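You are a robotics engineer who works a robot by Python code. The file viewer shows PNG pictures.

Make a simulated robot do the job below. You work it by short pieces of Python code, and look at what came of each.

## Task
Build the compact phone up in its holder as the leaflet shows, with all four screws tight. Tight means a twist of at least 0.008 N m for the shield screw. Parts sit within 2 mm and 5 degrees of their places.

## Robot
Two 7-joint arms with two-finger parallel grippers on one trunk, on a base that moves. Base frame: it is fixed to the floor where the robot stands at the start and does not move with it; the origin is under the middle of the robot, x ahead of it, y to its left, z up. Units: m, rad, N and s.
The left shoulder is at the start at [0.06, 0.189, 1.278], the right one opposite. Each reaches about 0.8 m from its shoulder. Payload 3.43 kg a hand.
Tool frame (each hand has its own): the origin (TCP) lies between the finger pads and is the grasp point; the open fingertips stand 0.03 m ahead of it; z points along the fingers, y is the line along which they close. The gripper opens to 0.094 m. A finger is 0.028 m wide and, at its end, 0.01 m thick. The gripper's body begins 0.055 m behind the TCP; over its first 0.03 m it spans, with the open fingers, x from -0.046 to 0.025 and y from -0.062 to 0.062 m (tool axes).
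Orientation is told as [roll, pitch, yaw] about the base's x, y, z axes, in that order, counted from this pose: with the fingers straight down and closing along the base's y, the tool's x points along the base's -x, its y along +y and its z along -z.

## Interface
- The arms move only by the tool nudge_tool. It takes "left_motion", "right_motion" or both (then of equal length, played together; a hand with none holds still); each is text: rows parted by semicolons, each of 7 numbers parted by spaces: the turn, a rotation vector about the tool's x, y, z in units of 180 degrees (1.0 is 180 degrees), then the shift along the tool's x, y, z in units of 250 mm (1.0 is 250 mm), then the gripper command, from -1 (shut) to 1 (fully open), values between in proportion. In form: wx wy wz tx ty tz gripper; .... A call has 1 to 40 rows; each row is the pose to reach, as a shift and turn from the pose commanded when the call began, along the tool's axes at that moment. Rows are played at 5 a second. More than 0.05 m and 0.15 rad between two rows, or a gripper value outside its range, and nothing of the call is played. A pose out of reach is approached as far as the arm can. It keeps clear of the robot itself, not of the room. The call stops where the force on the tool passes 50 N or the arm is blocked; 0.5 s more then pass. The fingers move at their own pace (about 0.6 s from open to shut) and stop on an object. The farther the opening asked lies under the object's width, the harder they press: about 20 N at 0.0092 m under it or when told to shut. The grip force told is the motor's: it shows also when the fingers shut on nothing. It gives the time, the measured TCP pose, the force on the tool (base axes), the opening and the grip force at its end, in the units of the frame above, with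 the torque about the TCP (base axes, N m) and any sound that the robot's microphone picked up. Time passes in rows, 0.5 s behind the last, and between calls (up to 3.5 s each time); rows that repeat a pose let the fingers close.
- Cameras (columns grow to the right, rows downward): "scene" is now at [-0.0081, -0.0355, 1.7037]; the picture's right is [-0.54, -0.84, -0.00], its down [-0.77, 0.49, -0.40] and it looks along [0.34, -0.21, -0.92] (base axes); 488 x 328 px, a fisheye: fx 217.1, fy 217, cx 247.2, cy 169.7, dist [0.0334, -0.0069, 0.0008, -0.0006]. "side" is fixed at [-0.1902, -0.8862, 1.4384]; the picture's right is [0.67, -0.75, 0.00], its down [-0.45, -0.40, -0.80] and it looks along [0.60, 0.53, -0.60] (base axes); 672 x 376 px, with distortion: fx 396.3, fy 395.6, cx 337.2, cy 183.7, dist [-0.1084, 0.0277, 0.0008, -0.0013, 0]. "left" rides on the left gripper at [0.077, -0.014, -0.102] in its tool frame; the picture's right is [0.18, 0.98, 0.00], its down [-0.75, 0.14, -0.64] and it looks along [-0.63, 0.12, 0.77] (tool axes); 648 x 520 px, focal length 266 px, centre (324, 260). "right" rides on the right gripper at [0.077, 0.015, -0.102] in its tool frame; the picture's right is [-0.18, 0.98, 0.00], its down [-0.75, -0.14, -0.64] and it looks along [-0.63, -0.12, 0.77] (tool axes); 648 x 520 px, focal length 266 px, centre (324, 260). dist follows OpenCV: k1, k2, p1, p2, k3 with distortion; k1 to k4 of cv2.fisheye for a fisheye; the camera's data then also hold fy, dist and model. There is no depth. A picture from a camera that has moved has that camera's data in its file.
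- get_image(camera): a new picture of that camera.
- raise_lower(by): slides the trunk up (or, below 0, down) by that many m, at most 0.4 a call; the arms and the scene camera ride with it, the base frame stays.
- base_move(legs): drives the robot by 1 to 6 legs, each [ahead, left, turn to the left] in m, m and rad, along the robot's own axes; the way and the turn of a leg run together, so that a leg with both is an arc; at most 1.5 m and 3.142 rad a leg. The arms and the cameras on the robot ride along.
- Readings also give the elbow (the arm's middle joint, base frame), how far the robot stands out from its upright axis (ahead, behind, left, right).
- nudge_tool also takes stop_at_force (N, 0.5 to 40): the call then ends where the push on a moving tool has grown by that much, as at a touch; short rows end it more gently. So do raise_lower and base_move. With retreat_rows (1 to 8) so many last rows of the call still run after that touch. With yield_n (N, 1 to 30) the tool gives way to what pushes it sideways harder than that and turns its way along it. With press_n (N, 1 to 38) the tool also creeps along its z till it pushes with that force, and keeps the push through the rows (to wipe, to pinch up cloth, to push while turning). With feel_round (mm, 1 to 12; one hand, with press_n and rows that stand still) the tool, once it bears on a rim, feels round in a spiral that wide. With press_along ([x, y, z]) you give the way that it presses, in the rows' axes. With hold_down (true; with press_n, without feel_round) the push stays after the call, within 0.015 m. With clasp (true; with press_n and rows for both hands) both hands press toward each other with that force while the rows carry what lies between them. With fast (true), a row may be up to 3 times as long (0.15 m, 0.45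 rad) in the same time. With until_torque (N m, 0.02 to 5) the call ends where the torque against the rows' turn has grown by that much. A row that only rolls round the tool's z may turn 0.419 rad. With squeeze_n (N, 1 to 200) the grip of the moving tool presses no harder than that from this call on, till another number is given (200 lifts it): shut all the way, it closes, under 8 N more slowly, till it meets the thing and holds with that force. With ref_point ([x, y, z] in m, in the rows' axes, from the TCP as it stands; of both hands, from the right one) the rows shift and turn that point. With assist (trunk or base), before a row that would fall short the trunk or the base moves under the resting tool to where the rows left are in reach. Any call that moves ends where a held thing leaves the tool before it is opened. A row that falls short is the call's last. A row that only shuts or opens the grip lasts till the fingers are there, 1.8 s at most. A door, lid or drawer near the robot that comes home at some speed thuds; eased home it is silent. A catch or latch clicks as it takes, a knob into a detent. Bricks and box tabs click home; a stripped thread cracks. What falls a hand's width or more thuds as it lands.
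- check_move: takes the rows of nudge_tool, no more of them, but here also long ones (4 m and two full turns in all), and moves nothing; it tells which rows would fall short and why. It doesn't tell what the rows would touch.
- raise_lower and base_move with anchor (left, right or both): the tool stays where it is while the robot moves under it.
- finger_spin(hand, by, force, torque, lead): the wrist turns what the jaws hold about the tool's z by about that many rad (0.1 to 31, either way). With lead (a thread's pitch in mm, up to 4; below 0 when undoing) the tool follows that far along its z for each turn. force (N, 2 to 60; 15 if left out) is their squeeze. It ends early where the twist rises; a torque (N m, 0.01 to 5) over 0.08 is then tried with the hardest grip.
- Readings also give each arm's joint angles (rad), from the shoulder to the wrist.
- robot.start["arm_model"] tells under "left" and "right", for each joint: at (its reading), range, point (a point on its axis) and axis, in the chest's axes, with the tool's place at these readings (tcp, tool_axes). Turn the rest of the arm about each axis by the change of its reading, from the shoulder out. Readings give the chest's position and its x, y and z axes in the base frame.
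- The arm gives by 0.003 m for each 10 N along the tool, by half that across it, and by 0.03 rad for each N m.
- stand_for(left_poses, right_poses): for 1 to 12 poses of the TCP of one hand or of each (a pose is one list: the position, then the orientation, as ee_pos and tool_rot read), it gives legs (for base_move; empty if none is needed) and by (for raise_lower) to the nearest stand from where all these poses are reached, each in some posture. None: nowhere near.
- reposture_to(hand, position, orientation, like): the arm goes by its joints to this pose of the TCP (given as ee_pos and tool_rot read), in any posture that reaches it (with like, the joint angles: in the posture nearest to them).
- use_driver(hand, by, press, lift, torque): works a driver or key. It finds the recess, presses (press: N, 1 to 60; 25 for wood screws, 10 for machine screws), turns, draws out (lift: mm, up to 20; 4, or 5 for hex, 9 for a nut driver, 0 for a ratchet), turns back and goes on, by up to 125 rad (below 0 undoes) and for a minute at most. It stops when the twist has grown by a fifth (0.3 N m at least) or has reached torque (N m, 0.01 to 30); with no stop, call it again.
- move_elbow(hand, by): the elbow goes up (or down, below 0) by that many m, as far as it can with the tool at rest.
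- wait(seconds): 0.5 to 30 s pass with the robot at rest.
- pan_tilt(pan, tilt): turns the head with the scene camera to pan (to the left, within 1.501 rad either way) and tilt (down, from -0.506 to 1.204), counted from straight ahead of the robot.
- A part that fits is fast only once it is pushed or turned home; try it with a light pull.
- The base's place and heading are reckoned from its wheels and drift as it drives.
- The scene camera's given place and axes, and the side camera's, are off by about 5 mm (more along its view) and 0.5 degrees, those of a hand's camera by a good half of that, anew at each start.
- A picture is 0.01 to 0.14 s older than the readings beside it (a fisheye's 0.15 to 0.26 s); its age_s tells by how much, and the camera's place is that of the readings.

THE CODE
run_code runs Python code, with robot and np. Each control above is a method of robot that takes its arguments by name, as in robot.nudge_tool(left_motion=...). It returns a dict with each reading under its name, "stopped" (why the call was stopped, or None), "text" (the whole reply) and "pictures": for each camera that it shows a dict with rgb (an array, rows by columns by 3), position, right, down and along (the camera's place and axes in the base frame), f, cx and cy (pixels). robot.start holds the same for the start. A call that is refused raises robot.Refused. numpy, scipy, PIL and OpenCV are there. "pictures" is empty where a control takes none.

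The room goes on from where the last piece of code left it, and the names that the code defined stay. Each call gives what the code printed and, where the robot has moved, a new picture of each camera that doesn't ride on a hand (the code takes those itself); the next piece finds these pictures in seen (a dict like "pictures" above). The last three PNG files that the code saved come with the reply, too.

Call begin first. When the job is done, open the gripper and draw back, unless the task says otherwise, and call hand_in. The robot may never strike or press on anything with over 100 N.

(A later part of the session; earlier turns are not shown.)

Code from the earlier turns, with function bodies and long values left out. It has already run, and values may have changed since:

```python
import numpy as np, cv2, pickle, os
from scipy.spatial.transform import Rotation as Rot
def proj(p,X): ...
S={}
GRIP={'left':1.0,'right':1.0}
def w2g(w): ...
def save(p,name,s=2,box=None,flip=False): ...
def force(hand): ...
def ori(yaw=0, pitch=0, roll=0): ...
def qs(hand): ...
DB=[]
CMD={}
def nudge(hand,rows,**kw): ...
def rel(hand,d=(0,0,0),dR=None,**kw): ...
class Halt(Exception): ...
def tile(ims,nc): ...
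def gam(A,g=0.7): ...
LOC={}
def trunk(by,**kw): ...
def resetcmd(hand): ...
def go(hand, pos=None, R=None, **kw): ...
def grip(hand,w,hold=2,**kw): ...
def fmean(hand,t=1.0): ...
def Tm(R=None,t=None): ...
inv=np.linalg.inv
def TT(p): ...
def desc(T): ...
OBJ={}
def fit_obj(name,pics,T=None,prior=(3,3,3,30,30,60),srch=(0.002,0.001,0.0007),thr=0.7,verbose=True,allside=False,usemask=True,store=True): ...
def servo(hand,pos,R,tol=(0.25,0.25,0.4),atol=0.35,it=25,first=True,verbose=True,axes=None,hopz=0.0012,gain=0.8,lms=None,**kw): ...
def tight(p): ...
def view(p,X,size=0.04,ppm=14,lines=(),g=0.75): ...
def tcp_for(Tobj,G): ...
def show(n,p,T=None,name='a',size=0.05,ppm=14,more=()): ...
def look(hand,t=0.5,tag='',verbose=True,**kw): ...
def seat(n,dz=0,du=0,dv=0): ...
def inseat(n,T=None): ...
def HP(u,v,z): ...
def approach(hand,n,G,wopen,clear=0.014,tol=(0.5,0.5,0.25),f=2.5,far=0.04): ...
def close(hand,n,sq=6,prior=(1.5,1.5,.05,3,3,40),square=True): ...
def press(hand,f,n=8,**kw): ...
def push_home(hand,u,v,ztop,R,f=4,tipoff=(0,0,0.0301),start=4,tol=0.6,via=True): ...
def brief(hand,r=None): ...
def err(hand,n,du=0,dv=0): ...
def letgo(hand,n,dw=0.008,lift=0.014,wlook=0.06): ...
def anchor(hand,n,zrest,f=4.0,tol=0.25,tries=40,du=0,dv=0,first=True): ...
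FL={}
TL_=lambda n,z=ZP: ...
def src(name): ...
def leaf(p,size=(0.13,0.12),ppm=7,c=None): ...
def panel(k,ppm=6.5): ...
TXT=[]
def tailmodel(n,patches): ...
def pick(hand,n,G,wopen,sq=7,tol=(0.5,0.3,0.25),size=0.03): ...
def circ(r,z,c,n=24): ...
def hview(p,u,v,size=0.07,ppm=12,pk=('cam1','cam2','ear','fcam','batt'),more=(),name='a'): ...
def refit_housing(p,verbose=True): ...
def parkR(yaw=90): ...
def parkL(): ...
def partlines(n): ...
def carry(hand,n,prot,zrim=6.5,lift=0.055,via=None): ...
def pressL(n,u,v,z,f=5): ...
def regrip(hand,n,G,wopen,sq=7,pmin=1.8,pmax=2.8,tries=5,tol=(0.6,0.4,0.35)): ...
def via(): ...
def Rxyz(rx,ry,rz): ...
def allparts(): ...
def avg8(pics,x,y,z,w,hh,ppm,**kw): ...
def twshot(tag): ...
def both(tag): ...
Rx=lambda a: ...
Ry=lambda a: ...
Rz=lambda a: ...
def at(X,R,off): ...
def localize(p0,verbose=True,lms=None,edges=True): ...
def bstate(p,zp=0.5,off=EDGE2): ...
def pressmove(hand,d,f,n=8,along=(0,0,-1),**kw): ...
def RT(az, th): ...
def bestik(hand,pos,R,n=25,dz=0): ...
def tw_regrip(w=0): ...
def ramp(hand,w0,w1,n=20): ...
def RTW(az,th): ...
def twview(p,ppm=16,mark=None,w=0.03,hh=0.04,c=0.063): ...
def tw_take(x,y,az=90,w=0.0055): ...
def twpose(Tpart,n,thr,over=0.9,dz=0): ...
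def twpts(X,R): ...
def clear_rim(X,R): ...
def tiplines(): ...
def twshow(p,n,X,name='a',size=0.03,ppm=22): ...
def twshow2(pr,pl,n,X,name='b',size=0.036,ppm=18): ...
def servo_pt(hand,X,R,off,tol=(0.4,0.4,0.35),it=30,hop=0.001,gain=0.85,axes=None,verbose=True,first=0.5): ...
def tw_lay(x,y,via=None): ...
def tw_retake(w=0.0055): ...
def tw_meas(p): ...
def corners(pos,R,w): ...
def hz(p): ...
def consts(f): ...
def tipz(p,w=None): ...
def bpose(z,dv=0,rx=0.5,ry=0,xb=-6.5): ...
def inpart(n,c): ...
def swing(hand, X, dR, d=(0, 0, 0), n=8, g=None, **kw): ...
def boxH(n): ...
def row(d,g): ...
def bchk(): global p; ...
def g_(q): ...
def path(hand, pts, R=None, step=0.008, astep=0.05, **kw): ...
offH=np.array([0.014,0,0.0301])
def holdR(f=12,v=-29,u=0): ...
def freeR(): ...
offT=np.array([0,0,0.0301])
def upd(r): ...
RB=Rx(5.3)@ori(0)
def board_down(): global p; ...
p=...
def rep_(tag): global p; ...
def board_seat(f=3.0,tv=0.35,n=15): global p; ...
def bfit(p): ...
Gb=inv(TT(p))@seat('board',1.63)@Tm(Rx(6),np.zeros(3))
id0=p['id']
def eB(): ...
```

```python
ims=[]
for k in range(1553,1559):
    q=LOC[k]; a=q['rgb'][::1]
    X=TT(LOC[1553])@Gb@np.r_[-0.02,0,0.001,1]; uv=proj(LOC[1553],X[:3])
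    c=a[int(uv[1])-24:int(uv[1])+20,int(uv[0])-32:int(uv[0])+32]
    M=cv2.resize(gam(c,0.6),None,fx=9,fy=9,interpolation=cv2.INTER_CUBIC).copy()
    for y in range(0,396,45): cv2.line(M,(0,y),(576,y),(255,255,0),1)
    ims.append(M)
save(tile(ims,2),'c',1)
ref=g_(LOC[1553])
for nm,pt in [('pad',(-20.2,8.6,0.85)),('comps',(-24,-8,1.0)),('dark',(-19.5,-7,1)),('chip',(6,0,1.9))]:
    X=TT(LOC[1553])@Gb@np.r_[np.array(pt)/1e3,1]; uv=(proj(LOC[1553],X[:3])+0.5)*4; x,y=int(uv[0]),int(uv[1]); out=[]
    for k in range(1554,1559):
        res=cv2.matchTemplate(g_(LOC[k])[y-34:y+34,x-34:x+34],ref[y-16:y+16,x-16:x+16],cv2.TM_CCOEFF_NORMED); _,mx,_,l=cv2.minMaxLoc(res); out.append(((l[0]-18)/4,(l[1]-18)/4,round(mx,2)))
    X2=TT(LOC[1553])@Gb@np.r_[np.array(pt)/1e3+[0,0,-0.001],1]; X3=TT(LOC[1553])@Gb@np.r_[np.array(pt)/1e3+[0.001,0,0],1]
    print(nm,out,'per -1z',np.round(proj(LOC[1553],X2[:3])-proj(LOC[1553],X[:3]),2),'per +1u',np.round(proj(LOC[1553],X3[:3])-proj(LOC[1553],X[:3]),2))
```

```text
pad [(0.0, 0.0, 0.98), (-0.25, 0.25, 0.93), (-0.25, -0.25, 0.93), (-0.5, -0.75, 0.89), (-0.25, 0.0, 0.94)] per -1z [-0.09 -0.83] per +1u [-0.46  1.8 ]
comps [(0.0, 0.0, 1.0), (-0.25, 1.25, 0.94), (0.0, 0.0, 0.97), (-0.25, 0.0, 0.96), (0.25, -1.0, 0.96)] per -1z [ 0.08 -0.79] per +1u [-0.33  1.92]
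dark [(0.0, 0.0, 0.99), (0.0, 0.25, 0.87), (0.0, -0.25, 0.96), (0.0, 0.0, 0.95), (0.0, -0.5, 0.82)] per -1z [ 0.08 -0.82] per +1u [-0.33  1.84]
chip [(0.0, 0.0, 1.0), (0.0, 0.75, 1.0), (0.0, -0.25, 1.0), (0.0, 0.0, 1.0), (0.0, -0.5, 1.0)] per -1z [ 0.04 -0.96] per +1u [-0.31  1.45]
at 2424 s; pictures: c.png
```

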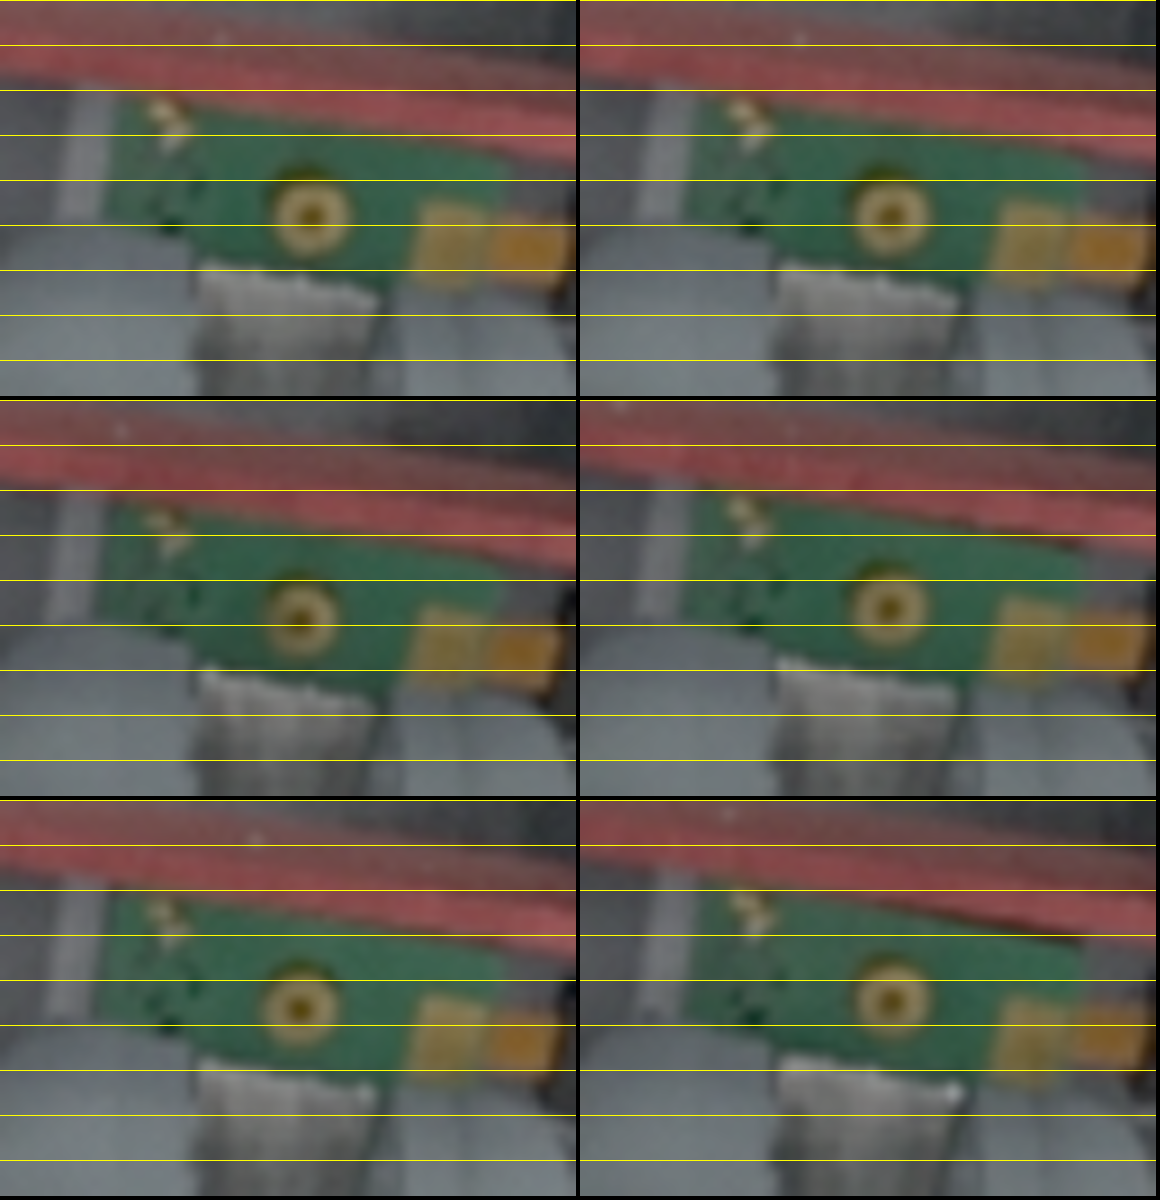

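```python
c,Rc=CMD['left']
r=nudge('left',[row((-0.25,0.62,-0.1),-1),row((-0.25,0.62,2.5),-1),row((-0.25,0.62,5.5),-1)]); rep_('up'); print(r['stopped'],bfit(p))
save(p,'c',4,box=(160,110,500,300))
```

```text
>> stopped in row 3 (left hand): the held thing left the tool; the commanded pose is now the measured one
up e [1.33 0.05 2.89] F0 [ 0.7  0.5 -0.6] F [ 0.13  0.02 -0.01] w 0.0 gf 0.1 H [418.72  -0.94] id 1559 tq [0.0, -0.01, 0.0]
stopped in row 3 (left hand): the held thing left the tool; the commanded pose is now the measured one xyz [ 1.59 -0.25  4.58] rx 6.02 ry -0.39 yaw 0.96 n1
at 2426 s; pictures: scene, side, c.png
```

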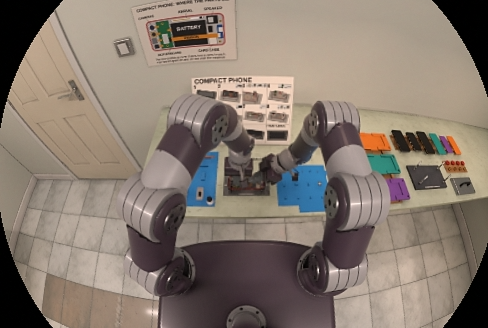

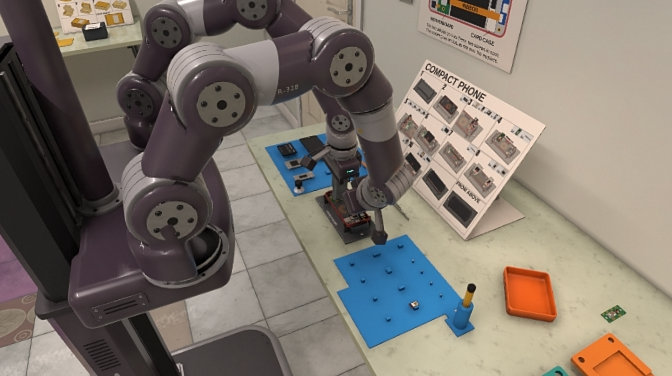

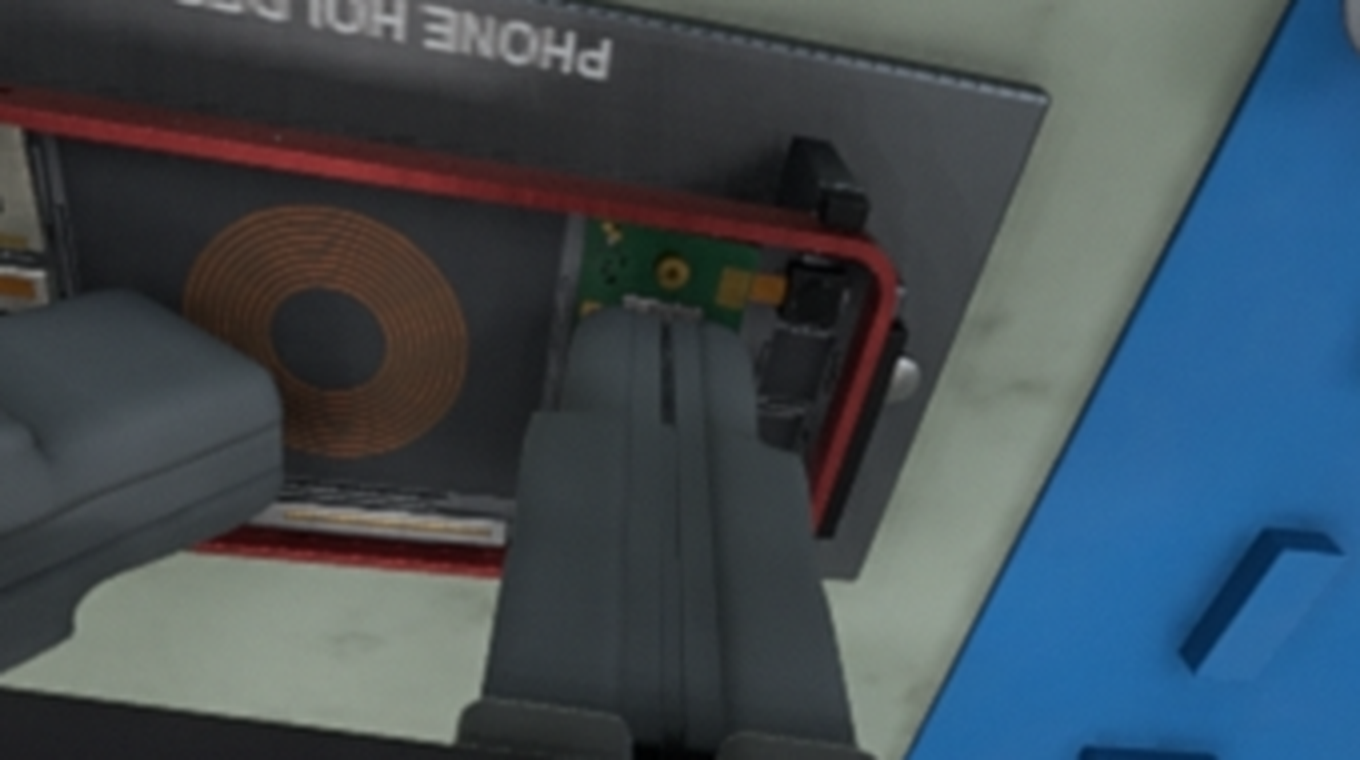

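```python
rel('left',(0,0,0.004),n=3,quiet=True); grip('left',0.0145)
pr=look('right',verbose=False)
def cornerR(pr): return (inv(OBJ['housing']['T'])@TT(pr)@np.r_[offH,1])[:3]*1e3
print(cornerR(pr),force('right'))
for k in range(6):
    cz=cornerR(pr)[2]; F=fmean('right',0.5)
    if F[2]<0.5 and 0.8<cz<1.8: break
    rel('right',(0,0,(1.3-cz+max(F[2],0)*0.2)*1e-3),n=4,quiet=True); pr=look('right',verbose=False); print(np.round(cornerR(pr),2),np.round(force('right'),1))
go('left',(0.42,0.045,0.875),ori(0),grip=w2g(0.05),quiet=True); p=look('left',verbose=False); refit_housing(p)
OBJ['board']['T']=seat('board',1.63)@Tm(Rx(7.6),np.zeros(3)); fit_obj('board',tight(p),prior=(1,1,.5,30,20,20)); print(inseat('board'))
show('board',p,size=0.07,ppm=9,name='c')
```

```text
left p [0.4165 0.032  0.8653] ypr [ 0.11 -0.    5.5 ] F [-0.2 -0.4  0.1] w 0.0139 gf 0.1 stop 
[  1.4134 -30.0735  -0.3534] [-0.9403 -0.8461 11.9   ]
[  1.13 -29.66  -0.15] [-0.8 -0.9  2.8]
[  0.28 -29.78   0.73] [ 0.2 -0.   0.8]
[  0.8  -29.58   1.37] [0.2 0.4 1.3]
  housing xyz [418.79  -1.02 825.8 ] rx 0.00 ry 0.00 yaw -0.01 n 21
  obj board xyz [418.58  35.53 827.46] rx 7.80 ry 0.12 yaw 0.11 | n 31 pat 2 res 0.4 sd [0.17 0.06 0.35 9.42 6.9  2.35]
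xyz [-0.12  0.1   1.66] rx 7.80 ry 0.12 yaw 0.12
at 2437 s; pictures: scene, side, c.png
```

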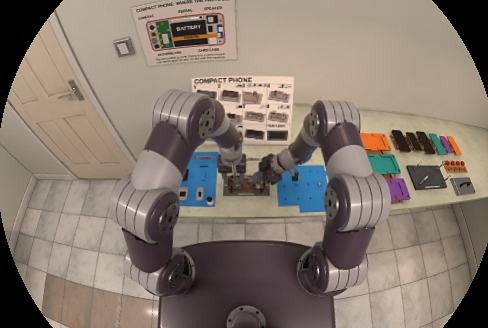

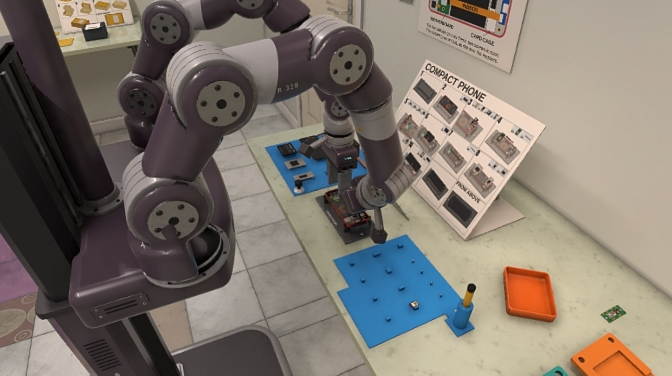

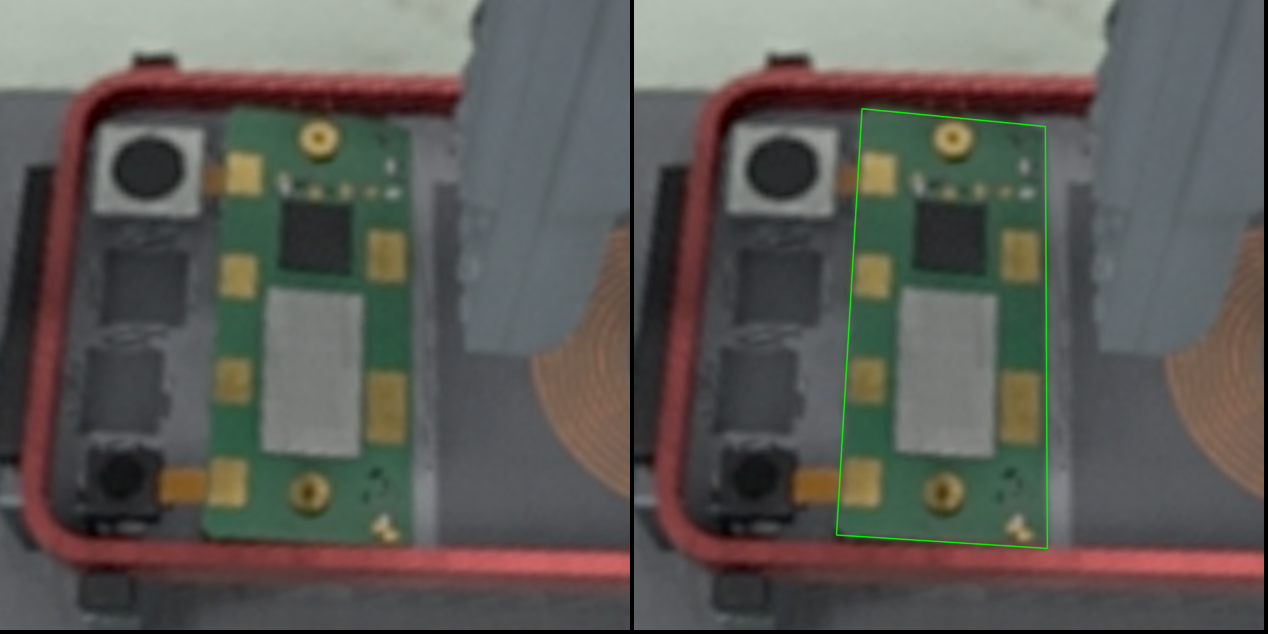

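```python
def eW(): return (TT(p)@np.r_[offT,1])[:3]*1e3-[414.9,35.2,828.8]
def board_try(sq=9,nl=6,pre=0.9):
    global p
    posB=at(np.array([414.9,35.2,828.8])/1e3,RB,offT)
    go('left',posB+[0,0,0.006],RB,grip=w2g(0.0145),step=0.005,quiet=True)
    p=servo('left',posB+[0,0,0.0028],RB,tol=(0.6,0.3,0.5),atol=0.4,verbose=False,first=False)
    refit_housing(p,False); e=eW(); print('hover',np.round(e,2),np.round(OBJ['housing']['T'][:2,3]*1e3,2),S['left_gripper_width'])
    c,Rc=CMD['left']; g0=GRIP['left']; z0=-0.4-pre-e[2]; dx,dy=-e[0],-e[1]
    rows=[row((dx,dy,z0*0.5),g0),row((dx,dy,z0*0.8),g0),row((dx,dy,z0),g0)]+[row((dx,dy,z0),-1)]*5+[row((dx,dy,z0+(pre+6.5)*i/nl),-1) for i in range(1,nl+1)]
    return c,Rc,rows
def mkrow(Rc): return lambda d,g:np.r_[np.zeros(3),Rc.T@np.array(d)*1e-3/0.25,g]
posB=at(np.array([414.9,35.2,828.8])/1e3,RB,offT)
def board_try(sq=9,nl=6,pre=0.9):
    global p
    go('left',posB+[0,0,0.006],RB,grip=w2g(0.0145),step=0.005,quiet=True)
    p=servo('left',posB+[0,0,0.0028],RB,tol=(0.6,0.3,0.5),atol=0.4,verbose=False,first=False)
    refit_housing(p,False); e=eW(); print('hover',np.round(e,2),np.round(OBJ['housing']['T'][:2,3]*1e3,2),S['left_gripper_width'])
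    row=mkrow(CMD['left'][1]); g0=GRIP['left']; z0=-0.4-pre-e[2]; dx,dy=-e[0],-e[1]
    rows=[row((dx,dy,z0*0.5),g0),row((dx,dy,z0*0.8),g0),row((dx,dy,z0),g0)]+[row((dx,dy,z0),-1)]*5+[row((dx,dy,z0+(pre+6.5)*i/nl),-1) for i in range(1,nl+1)]
    r=nudge('left',rows,squeeze_n=sq); F=fmean('left',0.5); p=look('left',0,verbose=False)
    print('end',np.round(eW(),2),np.round(F,2),S['left_gripper_width'],S['left_gripper_force'],hz(p)); return r
r=board_try()
save(p,'c',4,box=(160,110,500,300))
```

```text
hover [ 0.44 -0.06  2.45] [418.79  -0.96] 0.014
  >> stopped in row 14 (left hand): the held thing left the tool; the commanded pose is now the measured one
end [-1.25  0.13  3.11] [-0.07 -0.09  0.23] 0.0 4.6 xyz [418.69  -1.51 825.92] rx -0.12 ry -0.34 yaw -0.05
at 2444 s; pictures: scene, side, c.png
```

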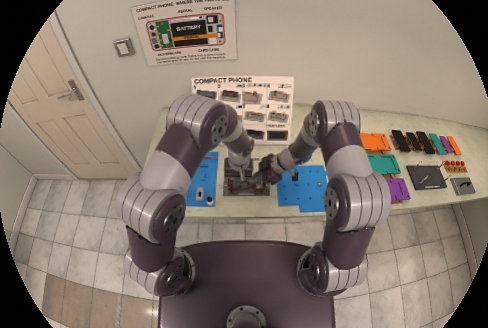

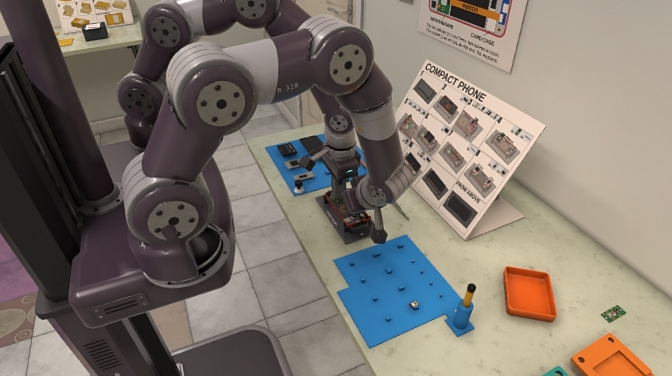

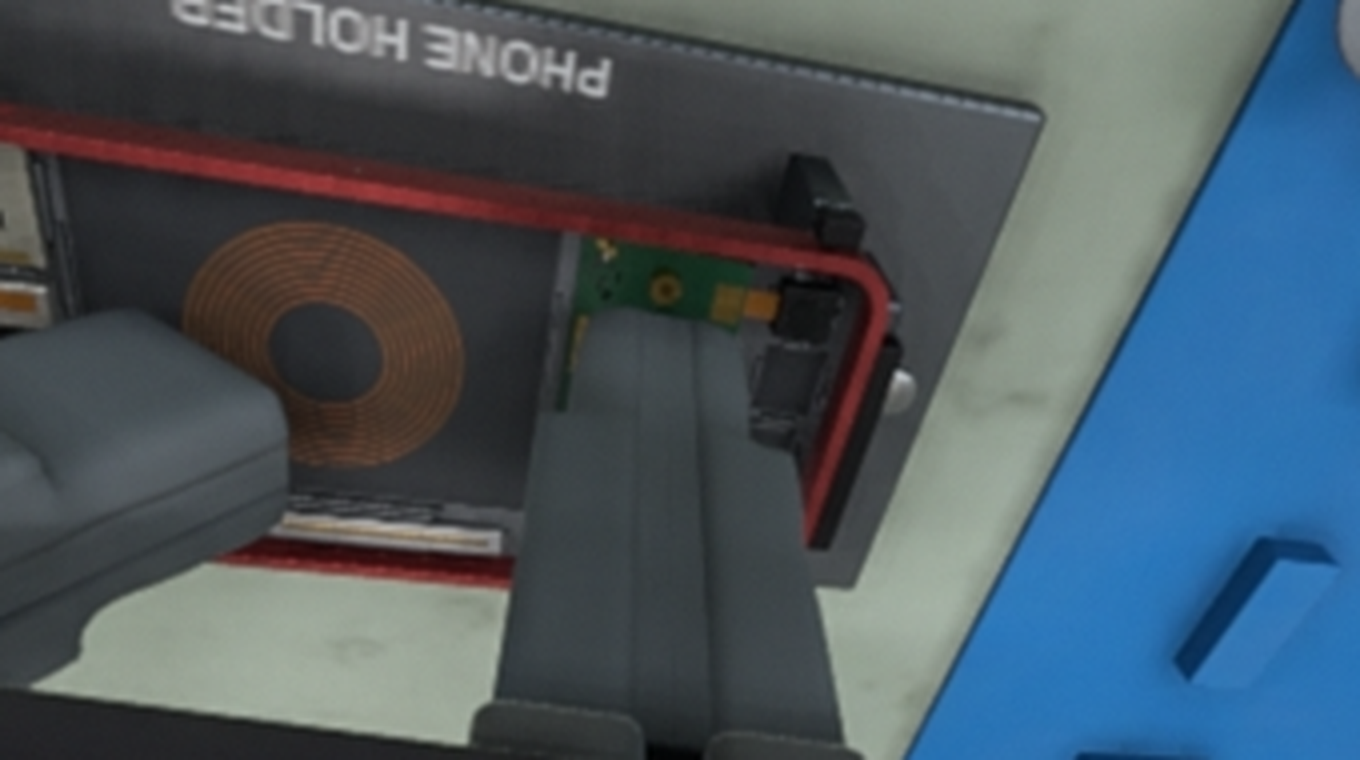

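```python
last=None
for q in DB:
    if 900<q.get('time',0)<1320:
        key=(q['cam'],round(q['w'],3))
        if key!=last: print(q['id'],round(q['time']),q['cam'],q['w'])
        last=key
```

```text
521 902 right 0.0221
526 908 right 0.0172
603 982 right 0.0248
604 984 right 0.06
605 987 right 0.0234
606 988 right 0.0008
609 997 right 0.0605
610 1003 right 0.0106
617 1012 right 0.0062
783 1160 right 0.0112
784 1163 right 0.06
785 1166 right 0.0181
786 1167 right 0.0005
790 1174 right 0.0004
791 1176 right 0.0603
792 1182 left 0.0288
810 1198 left 0.022
829 1228 left 0.0254
830 1231 left 0.0596
831 1233 left 0.0236
832 1235 left 0.0
837 1245 left 0.0603
838 1248 left 0.0241
839 1249 left 0.0
848 1270 left 0.0595
889 1305 left 0.0525
at 2444 s; pictures: none, as the robot has not moved
```

```python
rel('left',(0,0,0.004),n=3,quiet=True); grip('left',0.0145)
def board_grip(sq=9,pre=0.9):
    global p
    go('left',posB+[0,0,0.006],RB,grip=w2g(0.0145),step=0.005,quiet=True)
    p=servo('left',posB+[0,0,0.0028],RB,tol=(0.6,0.3,0.5),atol=0.4,verbose=False,first=False)
    refit_housing(p,False); e=eW(); print('hover',np.round(e,2),np.round(OBJ['housing']['T'][:2,3]*1e3,2),S['left_gripper_width'])
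    row=mkrow(CMD['left'][1]); g0=GRIP['left']; z0=-0.4-pre-e[2]; dx,dy=-e[0],-e[1]
    rows=[row((dx,dy,z0*0.5),g0),row((dx,dy,z0*0.8),g0),row((dx,dy,z0),g0)]+[row((dx,dy,z0),-1)]*5
    r=nudge('left',rows,squeeze_n=sq); rep_('closed')
board_grip(7); id0=p['id']
F=fmean('left',0.5)
for k in range(4):
    if F[2]<0.4: break
    rel('left',np.r_[F[:2]*0.15,F[2]*0.28+0.1]*1e-3,quiet=True); rep_('unload'); F=fmean('left',0.5)
if S['left_gripper_width']>0.009:
    r=rel('left',(0.002,0,0),n=8,stop_at_force=1.5,ok=True,quiet=True); rep_('push +u'); robot.wait(seconds=2); rep_('2 s later')
save(tile([view(LOC[k],HP(-18,36.5,3),0.032,20) for k in (id0,p['id']-2,p['id']-1,p['id'])],2),'c',1)
```

```text
left p [0.412  0.0334 0.8647] ypr [0.   0.34 5.33] F [-0.9  0.7 -0.3] w 0.0141 gf 0.0 stop 
hover [-0.02  0.23  3.  ] [418.68  -1.52] 0.0141
closed e [ 1.43 -0.24 -0.55] F0 [0.1 2.8 4.8] F [-0.3   2.5   5.21] w 0.0101 gf 5.6 H [418.78  -1.53] id 1576 tq [0.12, 0.03, -0.04]
unload e [ 1.4  -0.21 -0.44] F0 [-0.4  1.5  3.4] F [0.66 1.25 2.62] w 0.0101 gf 7.5 H [418.79  -1.52] id 1577 tq [0.04, 0.01, 0.0]
unload e [ 1.4  -0.21 -0.45] F0 [0.4 1.7 2.7] F [0.43 1.24 2.19] w 0.0101 gf 7.4 H [418.79  -1.53] id 1578 tq [0.05, 0.03, -0.02]
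unload e [ 1.38 -0.22 -0.26] F0 [0.  1.7 0.5] F [0.46 0.92 0.57] w 0.0101 gf 8.1 H [418.75  -1.51] id 1579 tq [0.07, -0.03, -0.01]
push +u e [1.99 0.2  1.06] F0 [ 0.   0.7 -0.2] F [ 0.15 -0.76  0.08] w 0.0101 gf 8.0 H [418.75  -1.39] id 1580 tq [0.02, 0.01, -0.03]
2 s later e [1.99 0.19 1.04] F0 [0.2 0.1 0.1] F [ 0.02  0.22 -0.21] w 0.0101 gf 7.6 H [418.73  -1.39] id 1581 tq [-0.02, 0.04, -0.02]
at 2464 s; pictures: scene, side, c.png
```

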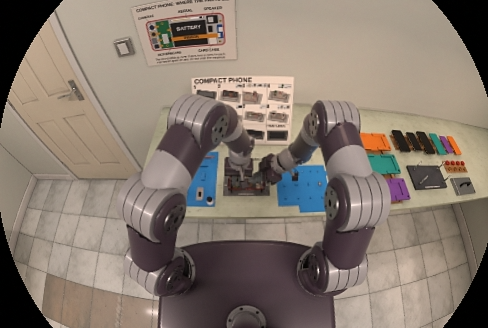

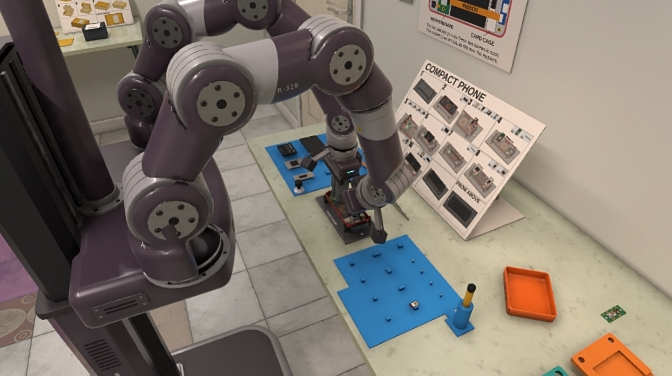

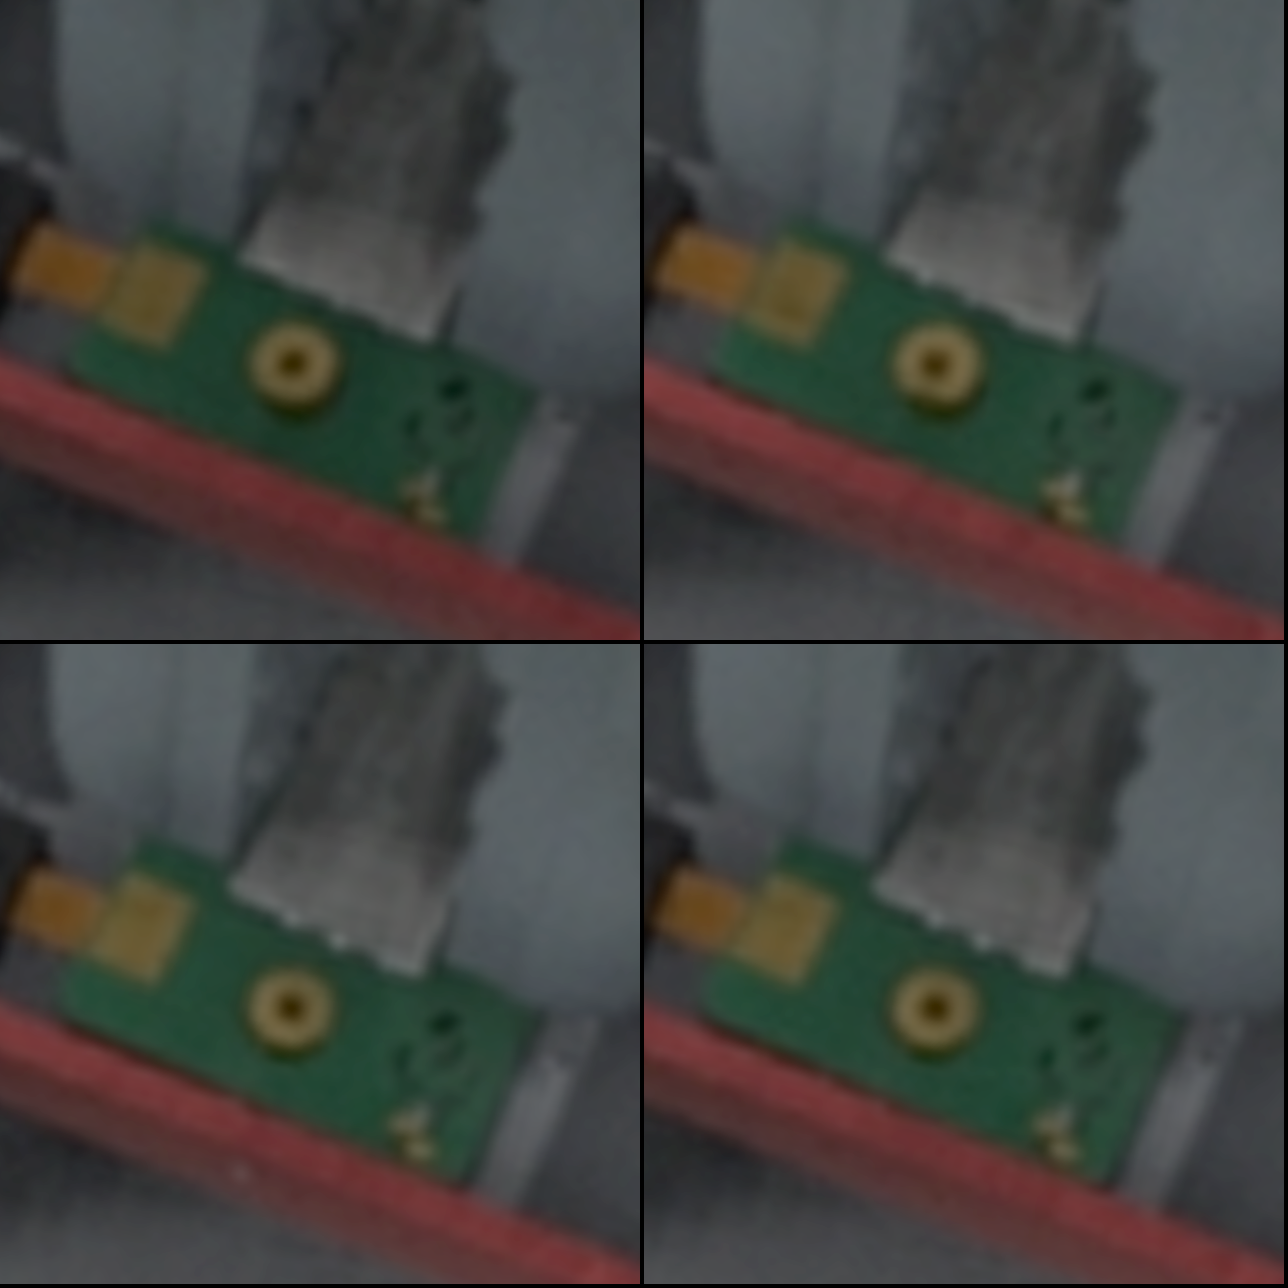

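```python
print(TXT[-4][1][:400])
id0=p['id']
r=rel('left',(0.0025,0,-0.0005),n=6,stop_at_force=1.2,ok=True); rep_('push +u'); print(r['stopped'])
save(tile([view(LOC[k],HP(-18,36.5,3),0.032,20) for k in (id0,p['id'])],2),'c',1)
```

```text
time: 2459.6
left_ee_pos: [0.3698, -0.3881, 0.8589]
left_tool_rot: [0.097, -0.002, -0.41]
left_force: [0.1, 0.9, 0.0]
left_mean force: [0.86, 1.17, 0.09]
left_wrist_torque: [0.08, 0.0, -0.02]
left_gripper_width: 0.0101
left_gripper_force: 7.7
left_joint angles: [-0.463, 0.585, 0.511, 1.583, -0.18, 0.51, 0.625]
left_elbow: [0.2628, -0.2883, 1.2898]
right_ee_pos: [0.3451, -0.4541, 0.859]
right_tool_
left p [0.4184 0.0328 0.8595] ypr [0.06 0.11 5.56] F [-0.9  0.7 -0.7] w 0.0101 gf 7.9 stop 
push +u e [4.41 0.03 0.28] F0 [-0.9  0.7 -0.7] F [-0.71  0.19 -0.05] w 0.0101 gf 8.0 H [419.22  -1.18] id 1582 tq [-0.06, -0.02, 0.0]
None
at 2467 s; pictures: scene, side, c.png
```

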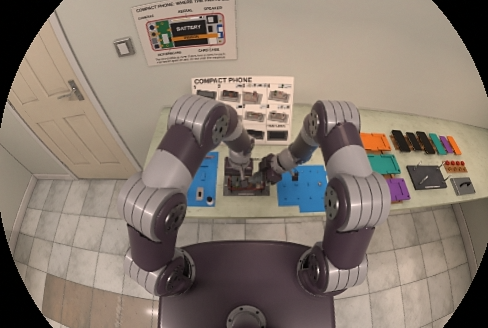

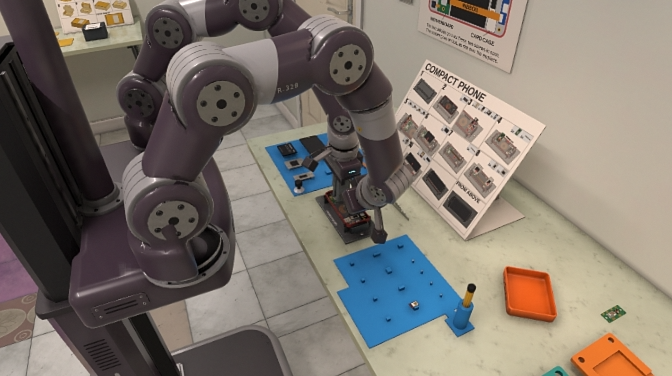

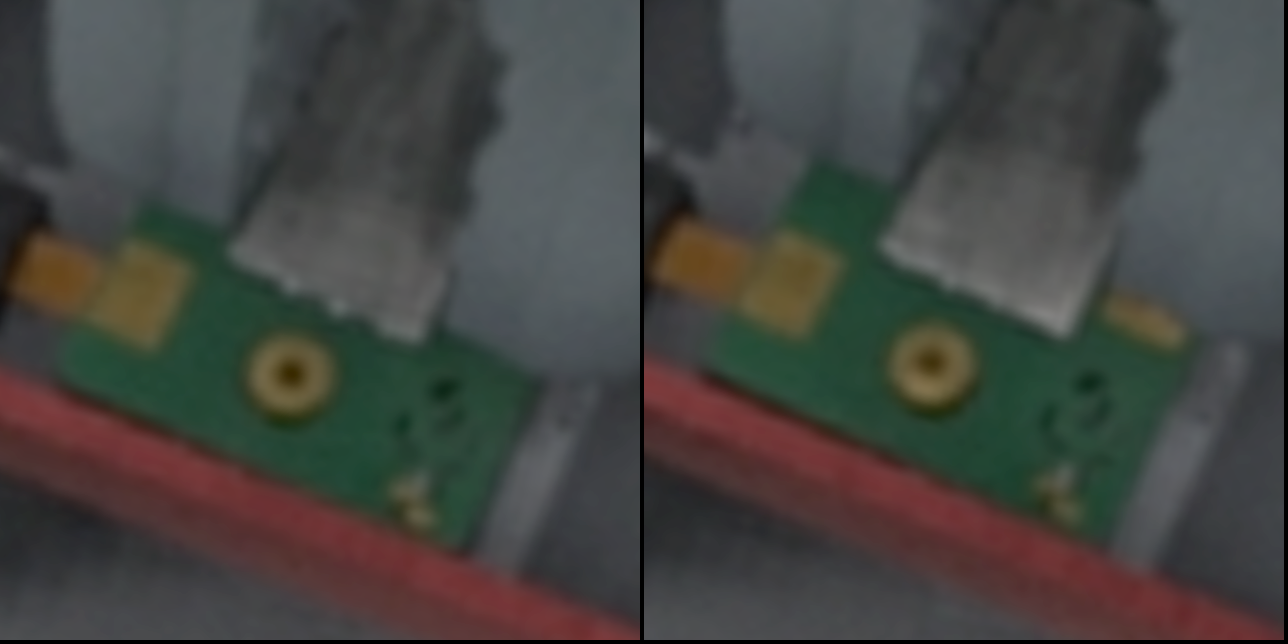

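```python
grip('left',0.0145); rel('left',(0,0,0.006),n=3,quiet=True)
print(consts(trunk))
p=look('left',verbose=False)
for by in (0.005,-0.005,0.006,-0.002,-0.004):
    a=p['tcpv']; t0=S['time']; q0=qs('left')
    r=robot.raise_lower(by=by); upd(r); dt=S['time']-t0
    p=look('left',verbose=False)
    print(by,'dt %.1f'%dt,np.round((p['tcpv'][0]-a[0])*1e3,2),np.round(np.degrees(Rot.from_matrix(p['tcpv'][1]@a[1].T).as_rotvec()),2),np.round(qs('left')-q0,3),np.round(force('right'),1))
```

```text
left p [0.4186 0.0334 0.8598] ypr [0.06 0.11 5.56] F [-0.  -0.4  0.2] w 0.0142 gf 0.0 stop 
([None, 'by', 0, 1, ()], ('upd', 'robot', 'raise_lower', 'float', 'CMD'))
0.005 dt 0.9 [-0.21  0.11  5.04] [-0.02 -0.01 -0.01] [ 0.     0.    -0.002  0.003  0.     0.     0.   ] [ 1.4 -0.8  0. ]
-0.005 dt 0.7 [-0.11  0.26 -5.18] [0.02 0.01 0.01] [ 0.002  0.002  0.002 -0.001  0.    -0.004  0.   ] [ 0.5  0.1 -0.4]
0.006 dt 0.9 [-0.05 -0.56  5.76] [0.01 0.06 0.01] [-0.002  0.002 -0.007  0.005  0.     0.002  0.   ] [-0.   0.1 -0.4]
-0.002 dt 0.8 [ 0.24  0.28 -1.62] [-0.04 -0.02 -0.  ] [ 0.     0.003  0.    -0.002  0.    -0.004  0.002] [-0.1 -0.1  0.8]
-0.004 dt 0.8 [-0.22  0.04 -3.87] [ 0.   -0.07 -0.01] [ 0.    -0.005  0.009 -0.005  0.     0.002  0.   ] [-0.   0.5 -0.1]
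at 2476 s; pictures: scene, side
```

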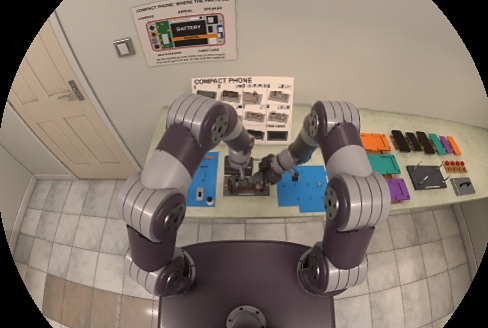

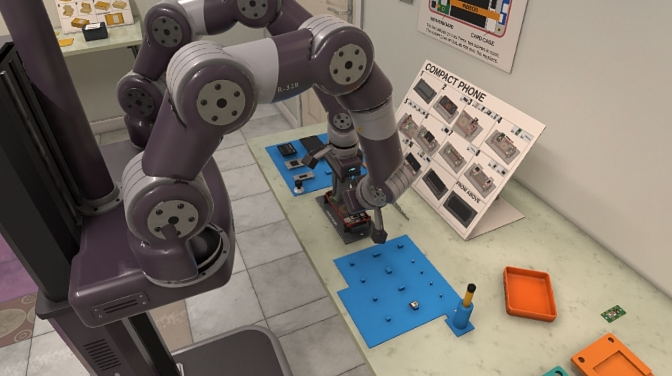

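```python
resetcmd('right'); pr=look('right',verbose=False); rel('right',(0,0,0.003),quiet=True)
p=look('left',verbose=False)
board_grip(12)
def settleB(n=30):
    global p
    for k in range(n):
        F=fmean('left',0.8); p=look('left',0,verbose=False); e=eW(); print(k,np.round(e,2),np.round(F,2),S['left_gripper_width'])
        if S['left_gripper_width']<0.009 or np.abs(F).max()>8: return False
        if abs(e[1])<0.25 and e[2]<-0.12 and abs(e[0])<1.6 and np.abs(F[:2]).max()<0.55 and F[2]<2.5: return True
        tz=-0.45
        d=np.r_[-e[0]*0.3+F[0]*0.15,-e[1]*0.9+F[1]*0.15,(tz-e[2])*0.9+(F[2]-0.8)*0.28]
        r=rel('left',d*1e-3,quiet=True,ok=True)
    return False
ok=settleB(); print(ok)
if ok:
    refit_housing(p); a=p['tcpv']; Gb=inv(TT(p))@seat('board',1.7)@Tm(Rx(5.6),np.zeros(3))
    r=robot.raise_lower(by=0.007); upd(r); p=look('left',verbose=False); print(np.round((p['tcpv'][0]-a[0])*1e3,2),S['left_gripper_width'],S['left_gripper_force'],fmean('left',0.5),hz(p))
save(p,'c',4,box=(160,110,500,300))
```

```text
hover [0.44 0.16 2.82] [419.18  -1.14] 0.0142
closed e [-0.35 -0.18 -0.57] F0 [-1.2 -0.7  5.2] F [-1.06 -0.52  4.85] w 0.0099 gf 10.9 H [419.13  -1.47] id 1594 tq [0.02, -0.02, 0.01]
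0 [-0.1  -0.37 -0.55] [-0.89 -0.55  4.55] 0.0099
1 [ 0.08 -0.23 -0.47] [-2.33 -0.88  2.83] 0.0098
2 [ 0.07  0.38 -0.17] [ 0.14 -0.09  0.39] 0.0098
3 [ 0.03  0.35 -0.22] [ 0.25 -0.34  0.14] 0.0098
4 [ 0.04  0.36 -0.24] [-0.01  0.04  0.16] 0.0098
5 [-0.77  0.04 -0.41] [1.2  0.53 1.84] 0.0098
6 [-0.77  0.01 -0.43] [1.28 0.36 1.51] 0.0098
7 [-0.65 -0.01 -0.47] [-1.25  0.82  2.72] 0.0098
8 [ 0.07 -0.17 -0.24] [-0.48  0.7   0.33] 0.0098
9 [ 0.2   0.05 -0.44] [-2.68 -0.91  1.82] 0.0098
10 [ 0.16 -0.21 -0.18] [-0.29  0.55 -0.14] 0.0098
True
  housing xyz [419.22  -1.49 825.8 ] rx 0.00 ry 0.00 yaw -0.03 n 13
[-0.27 -0.1   7.38] 0.0098 10.7 [ 0.3735  0.1191 -0.32  ] xyz [419.3   -1.31 825.64] rx -0.00 ry -0.24 yaw -0.05
at 2497 s; pictures: scene, side, c.png
```

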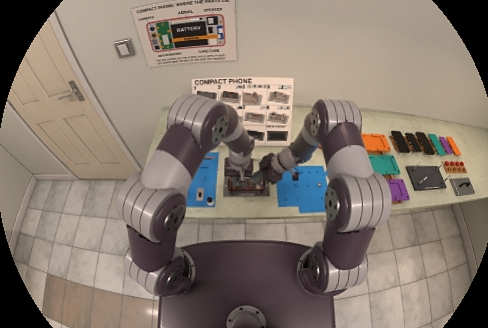

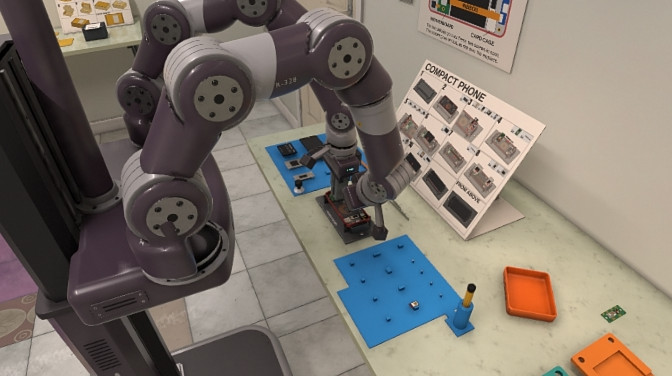

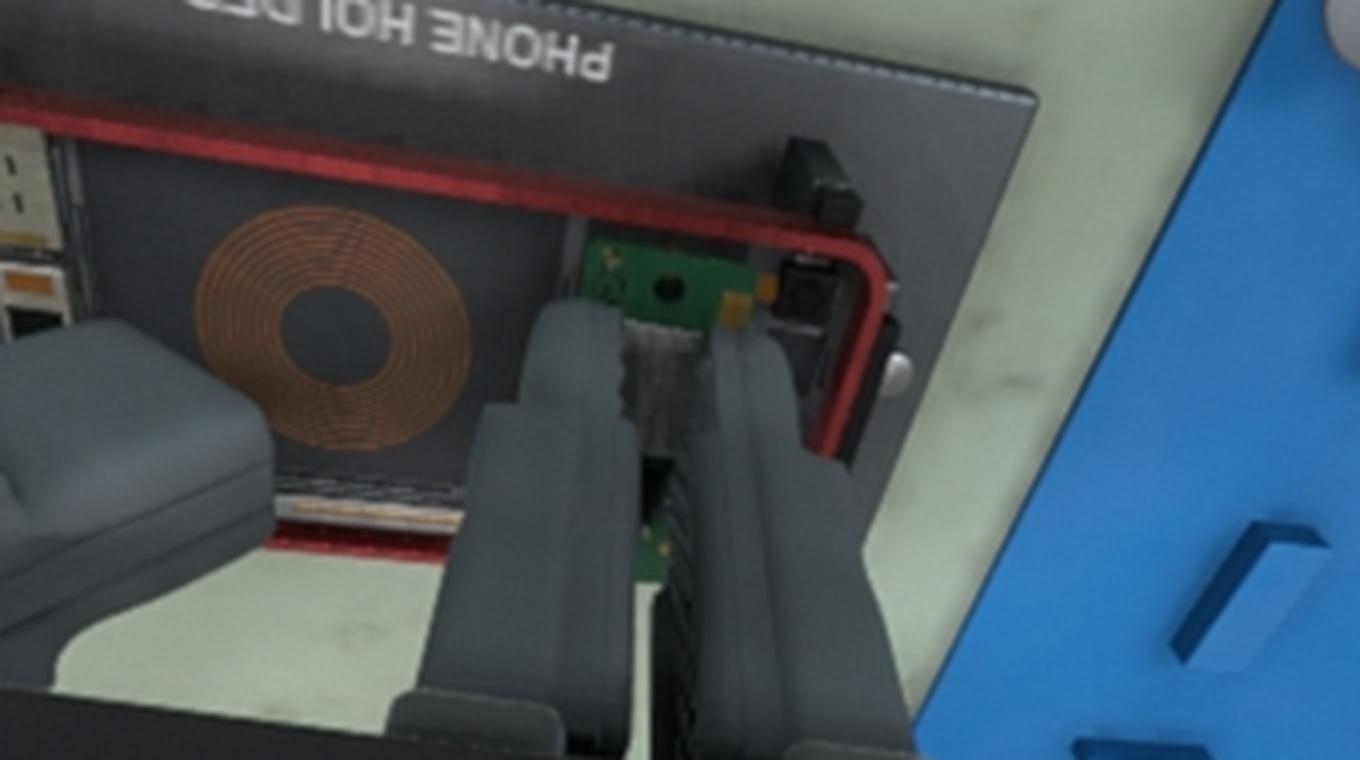

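```python
print(bfit(p), FL['board'] if 'board' in FL else FL.keys(), desc(TL_('board')))
Tt=TL_('board'); Gb0=Gb.copy()
# in hand: board square to the fingers, top on the fingertips
X=Gb[:3,3].copy(); Gb=Tm(ori(0).T,np.array([X[0],0.0,0.0301+0.00085+0.0002])); print(desc(Gb0),'|',desc(Gb))
pos,R=tcp_for(Tt,Gb); c=CMD['left'][0]
path('left',[c+[0,0,0.004],c+[0.003,0.015,0.006],(0.43,0.11,c[2]+0.006),(pos[0]-0.01,0.15,pos[2]+0.012),pos+[0,0,0.005]],R,step=0.006)
p=look('left'); Tb=fit_obj('board',tight(p),TT(p)@Gb,prior=(1,.5,.5,20,20,20)); print(desc(inv(TT(p))@Tb))
save(p,'c',4,box=(160,110,500,300))
```

```text
xyz [-0.02  0.    9.33] rx 5.09 ry -0.19 yaw 0.29 n7 [ 0.4587  0.1736 -0.0007  0.0517  0.0217  0.8119] xyz [458.74 173.62 811.  ] rx 0.00 ry 0.00 yaw -0.04
xyz [-4.08 -0.14 31.2 ] rx -179.77 ry 0.18 yaw -179.92 | xyz [-4.08  0.   31.15] rx 180.00 ry 0.00 yaw 180.00
left p [0.4557 0.1741 0.8462] ypr [-0.23  0.29 -0.06] F [-0.1 -0.   0. ] w 0.0098 gf 10.3 stop 
  loc left 1607 n 77 med 0.10 d [-0.49 -1.06 -0.49  0.65 -1.12 -0.57] sd [0.02 0.02 0.02] tcp [455.92 174.41 846.06] [-0.14  0.27 -0.12]
  obj board xyz [460.37 174.38 815.11] rx -0.21 ry -0.70 yaw 0.17 | n 7 pat 2 res 0.5 sd [ 0.25  0.21  0.4  17.06 13.14  8.64]
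xyz [-4.31  0.04 30.97] rx 179.91 ry 0.43 yaw 179.69
at 2505 s; pictures: scene, side, c.png
```

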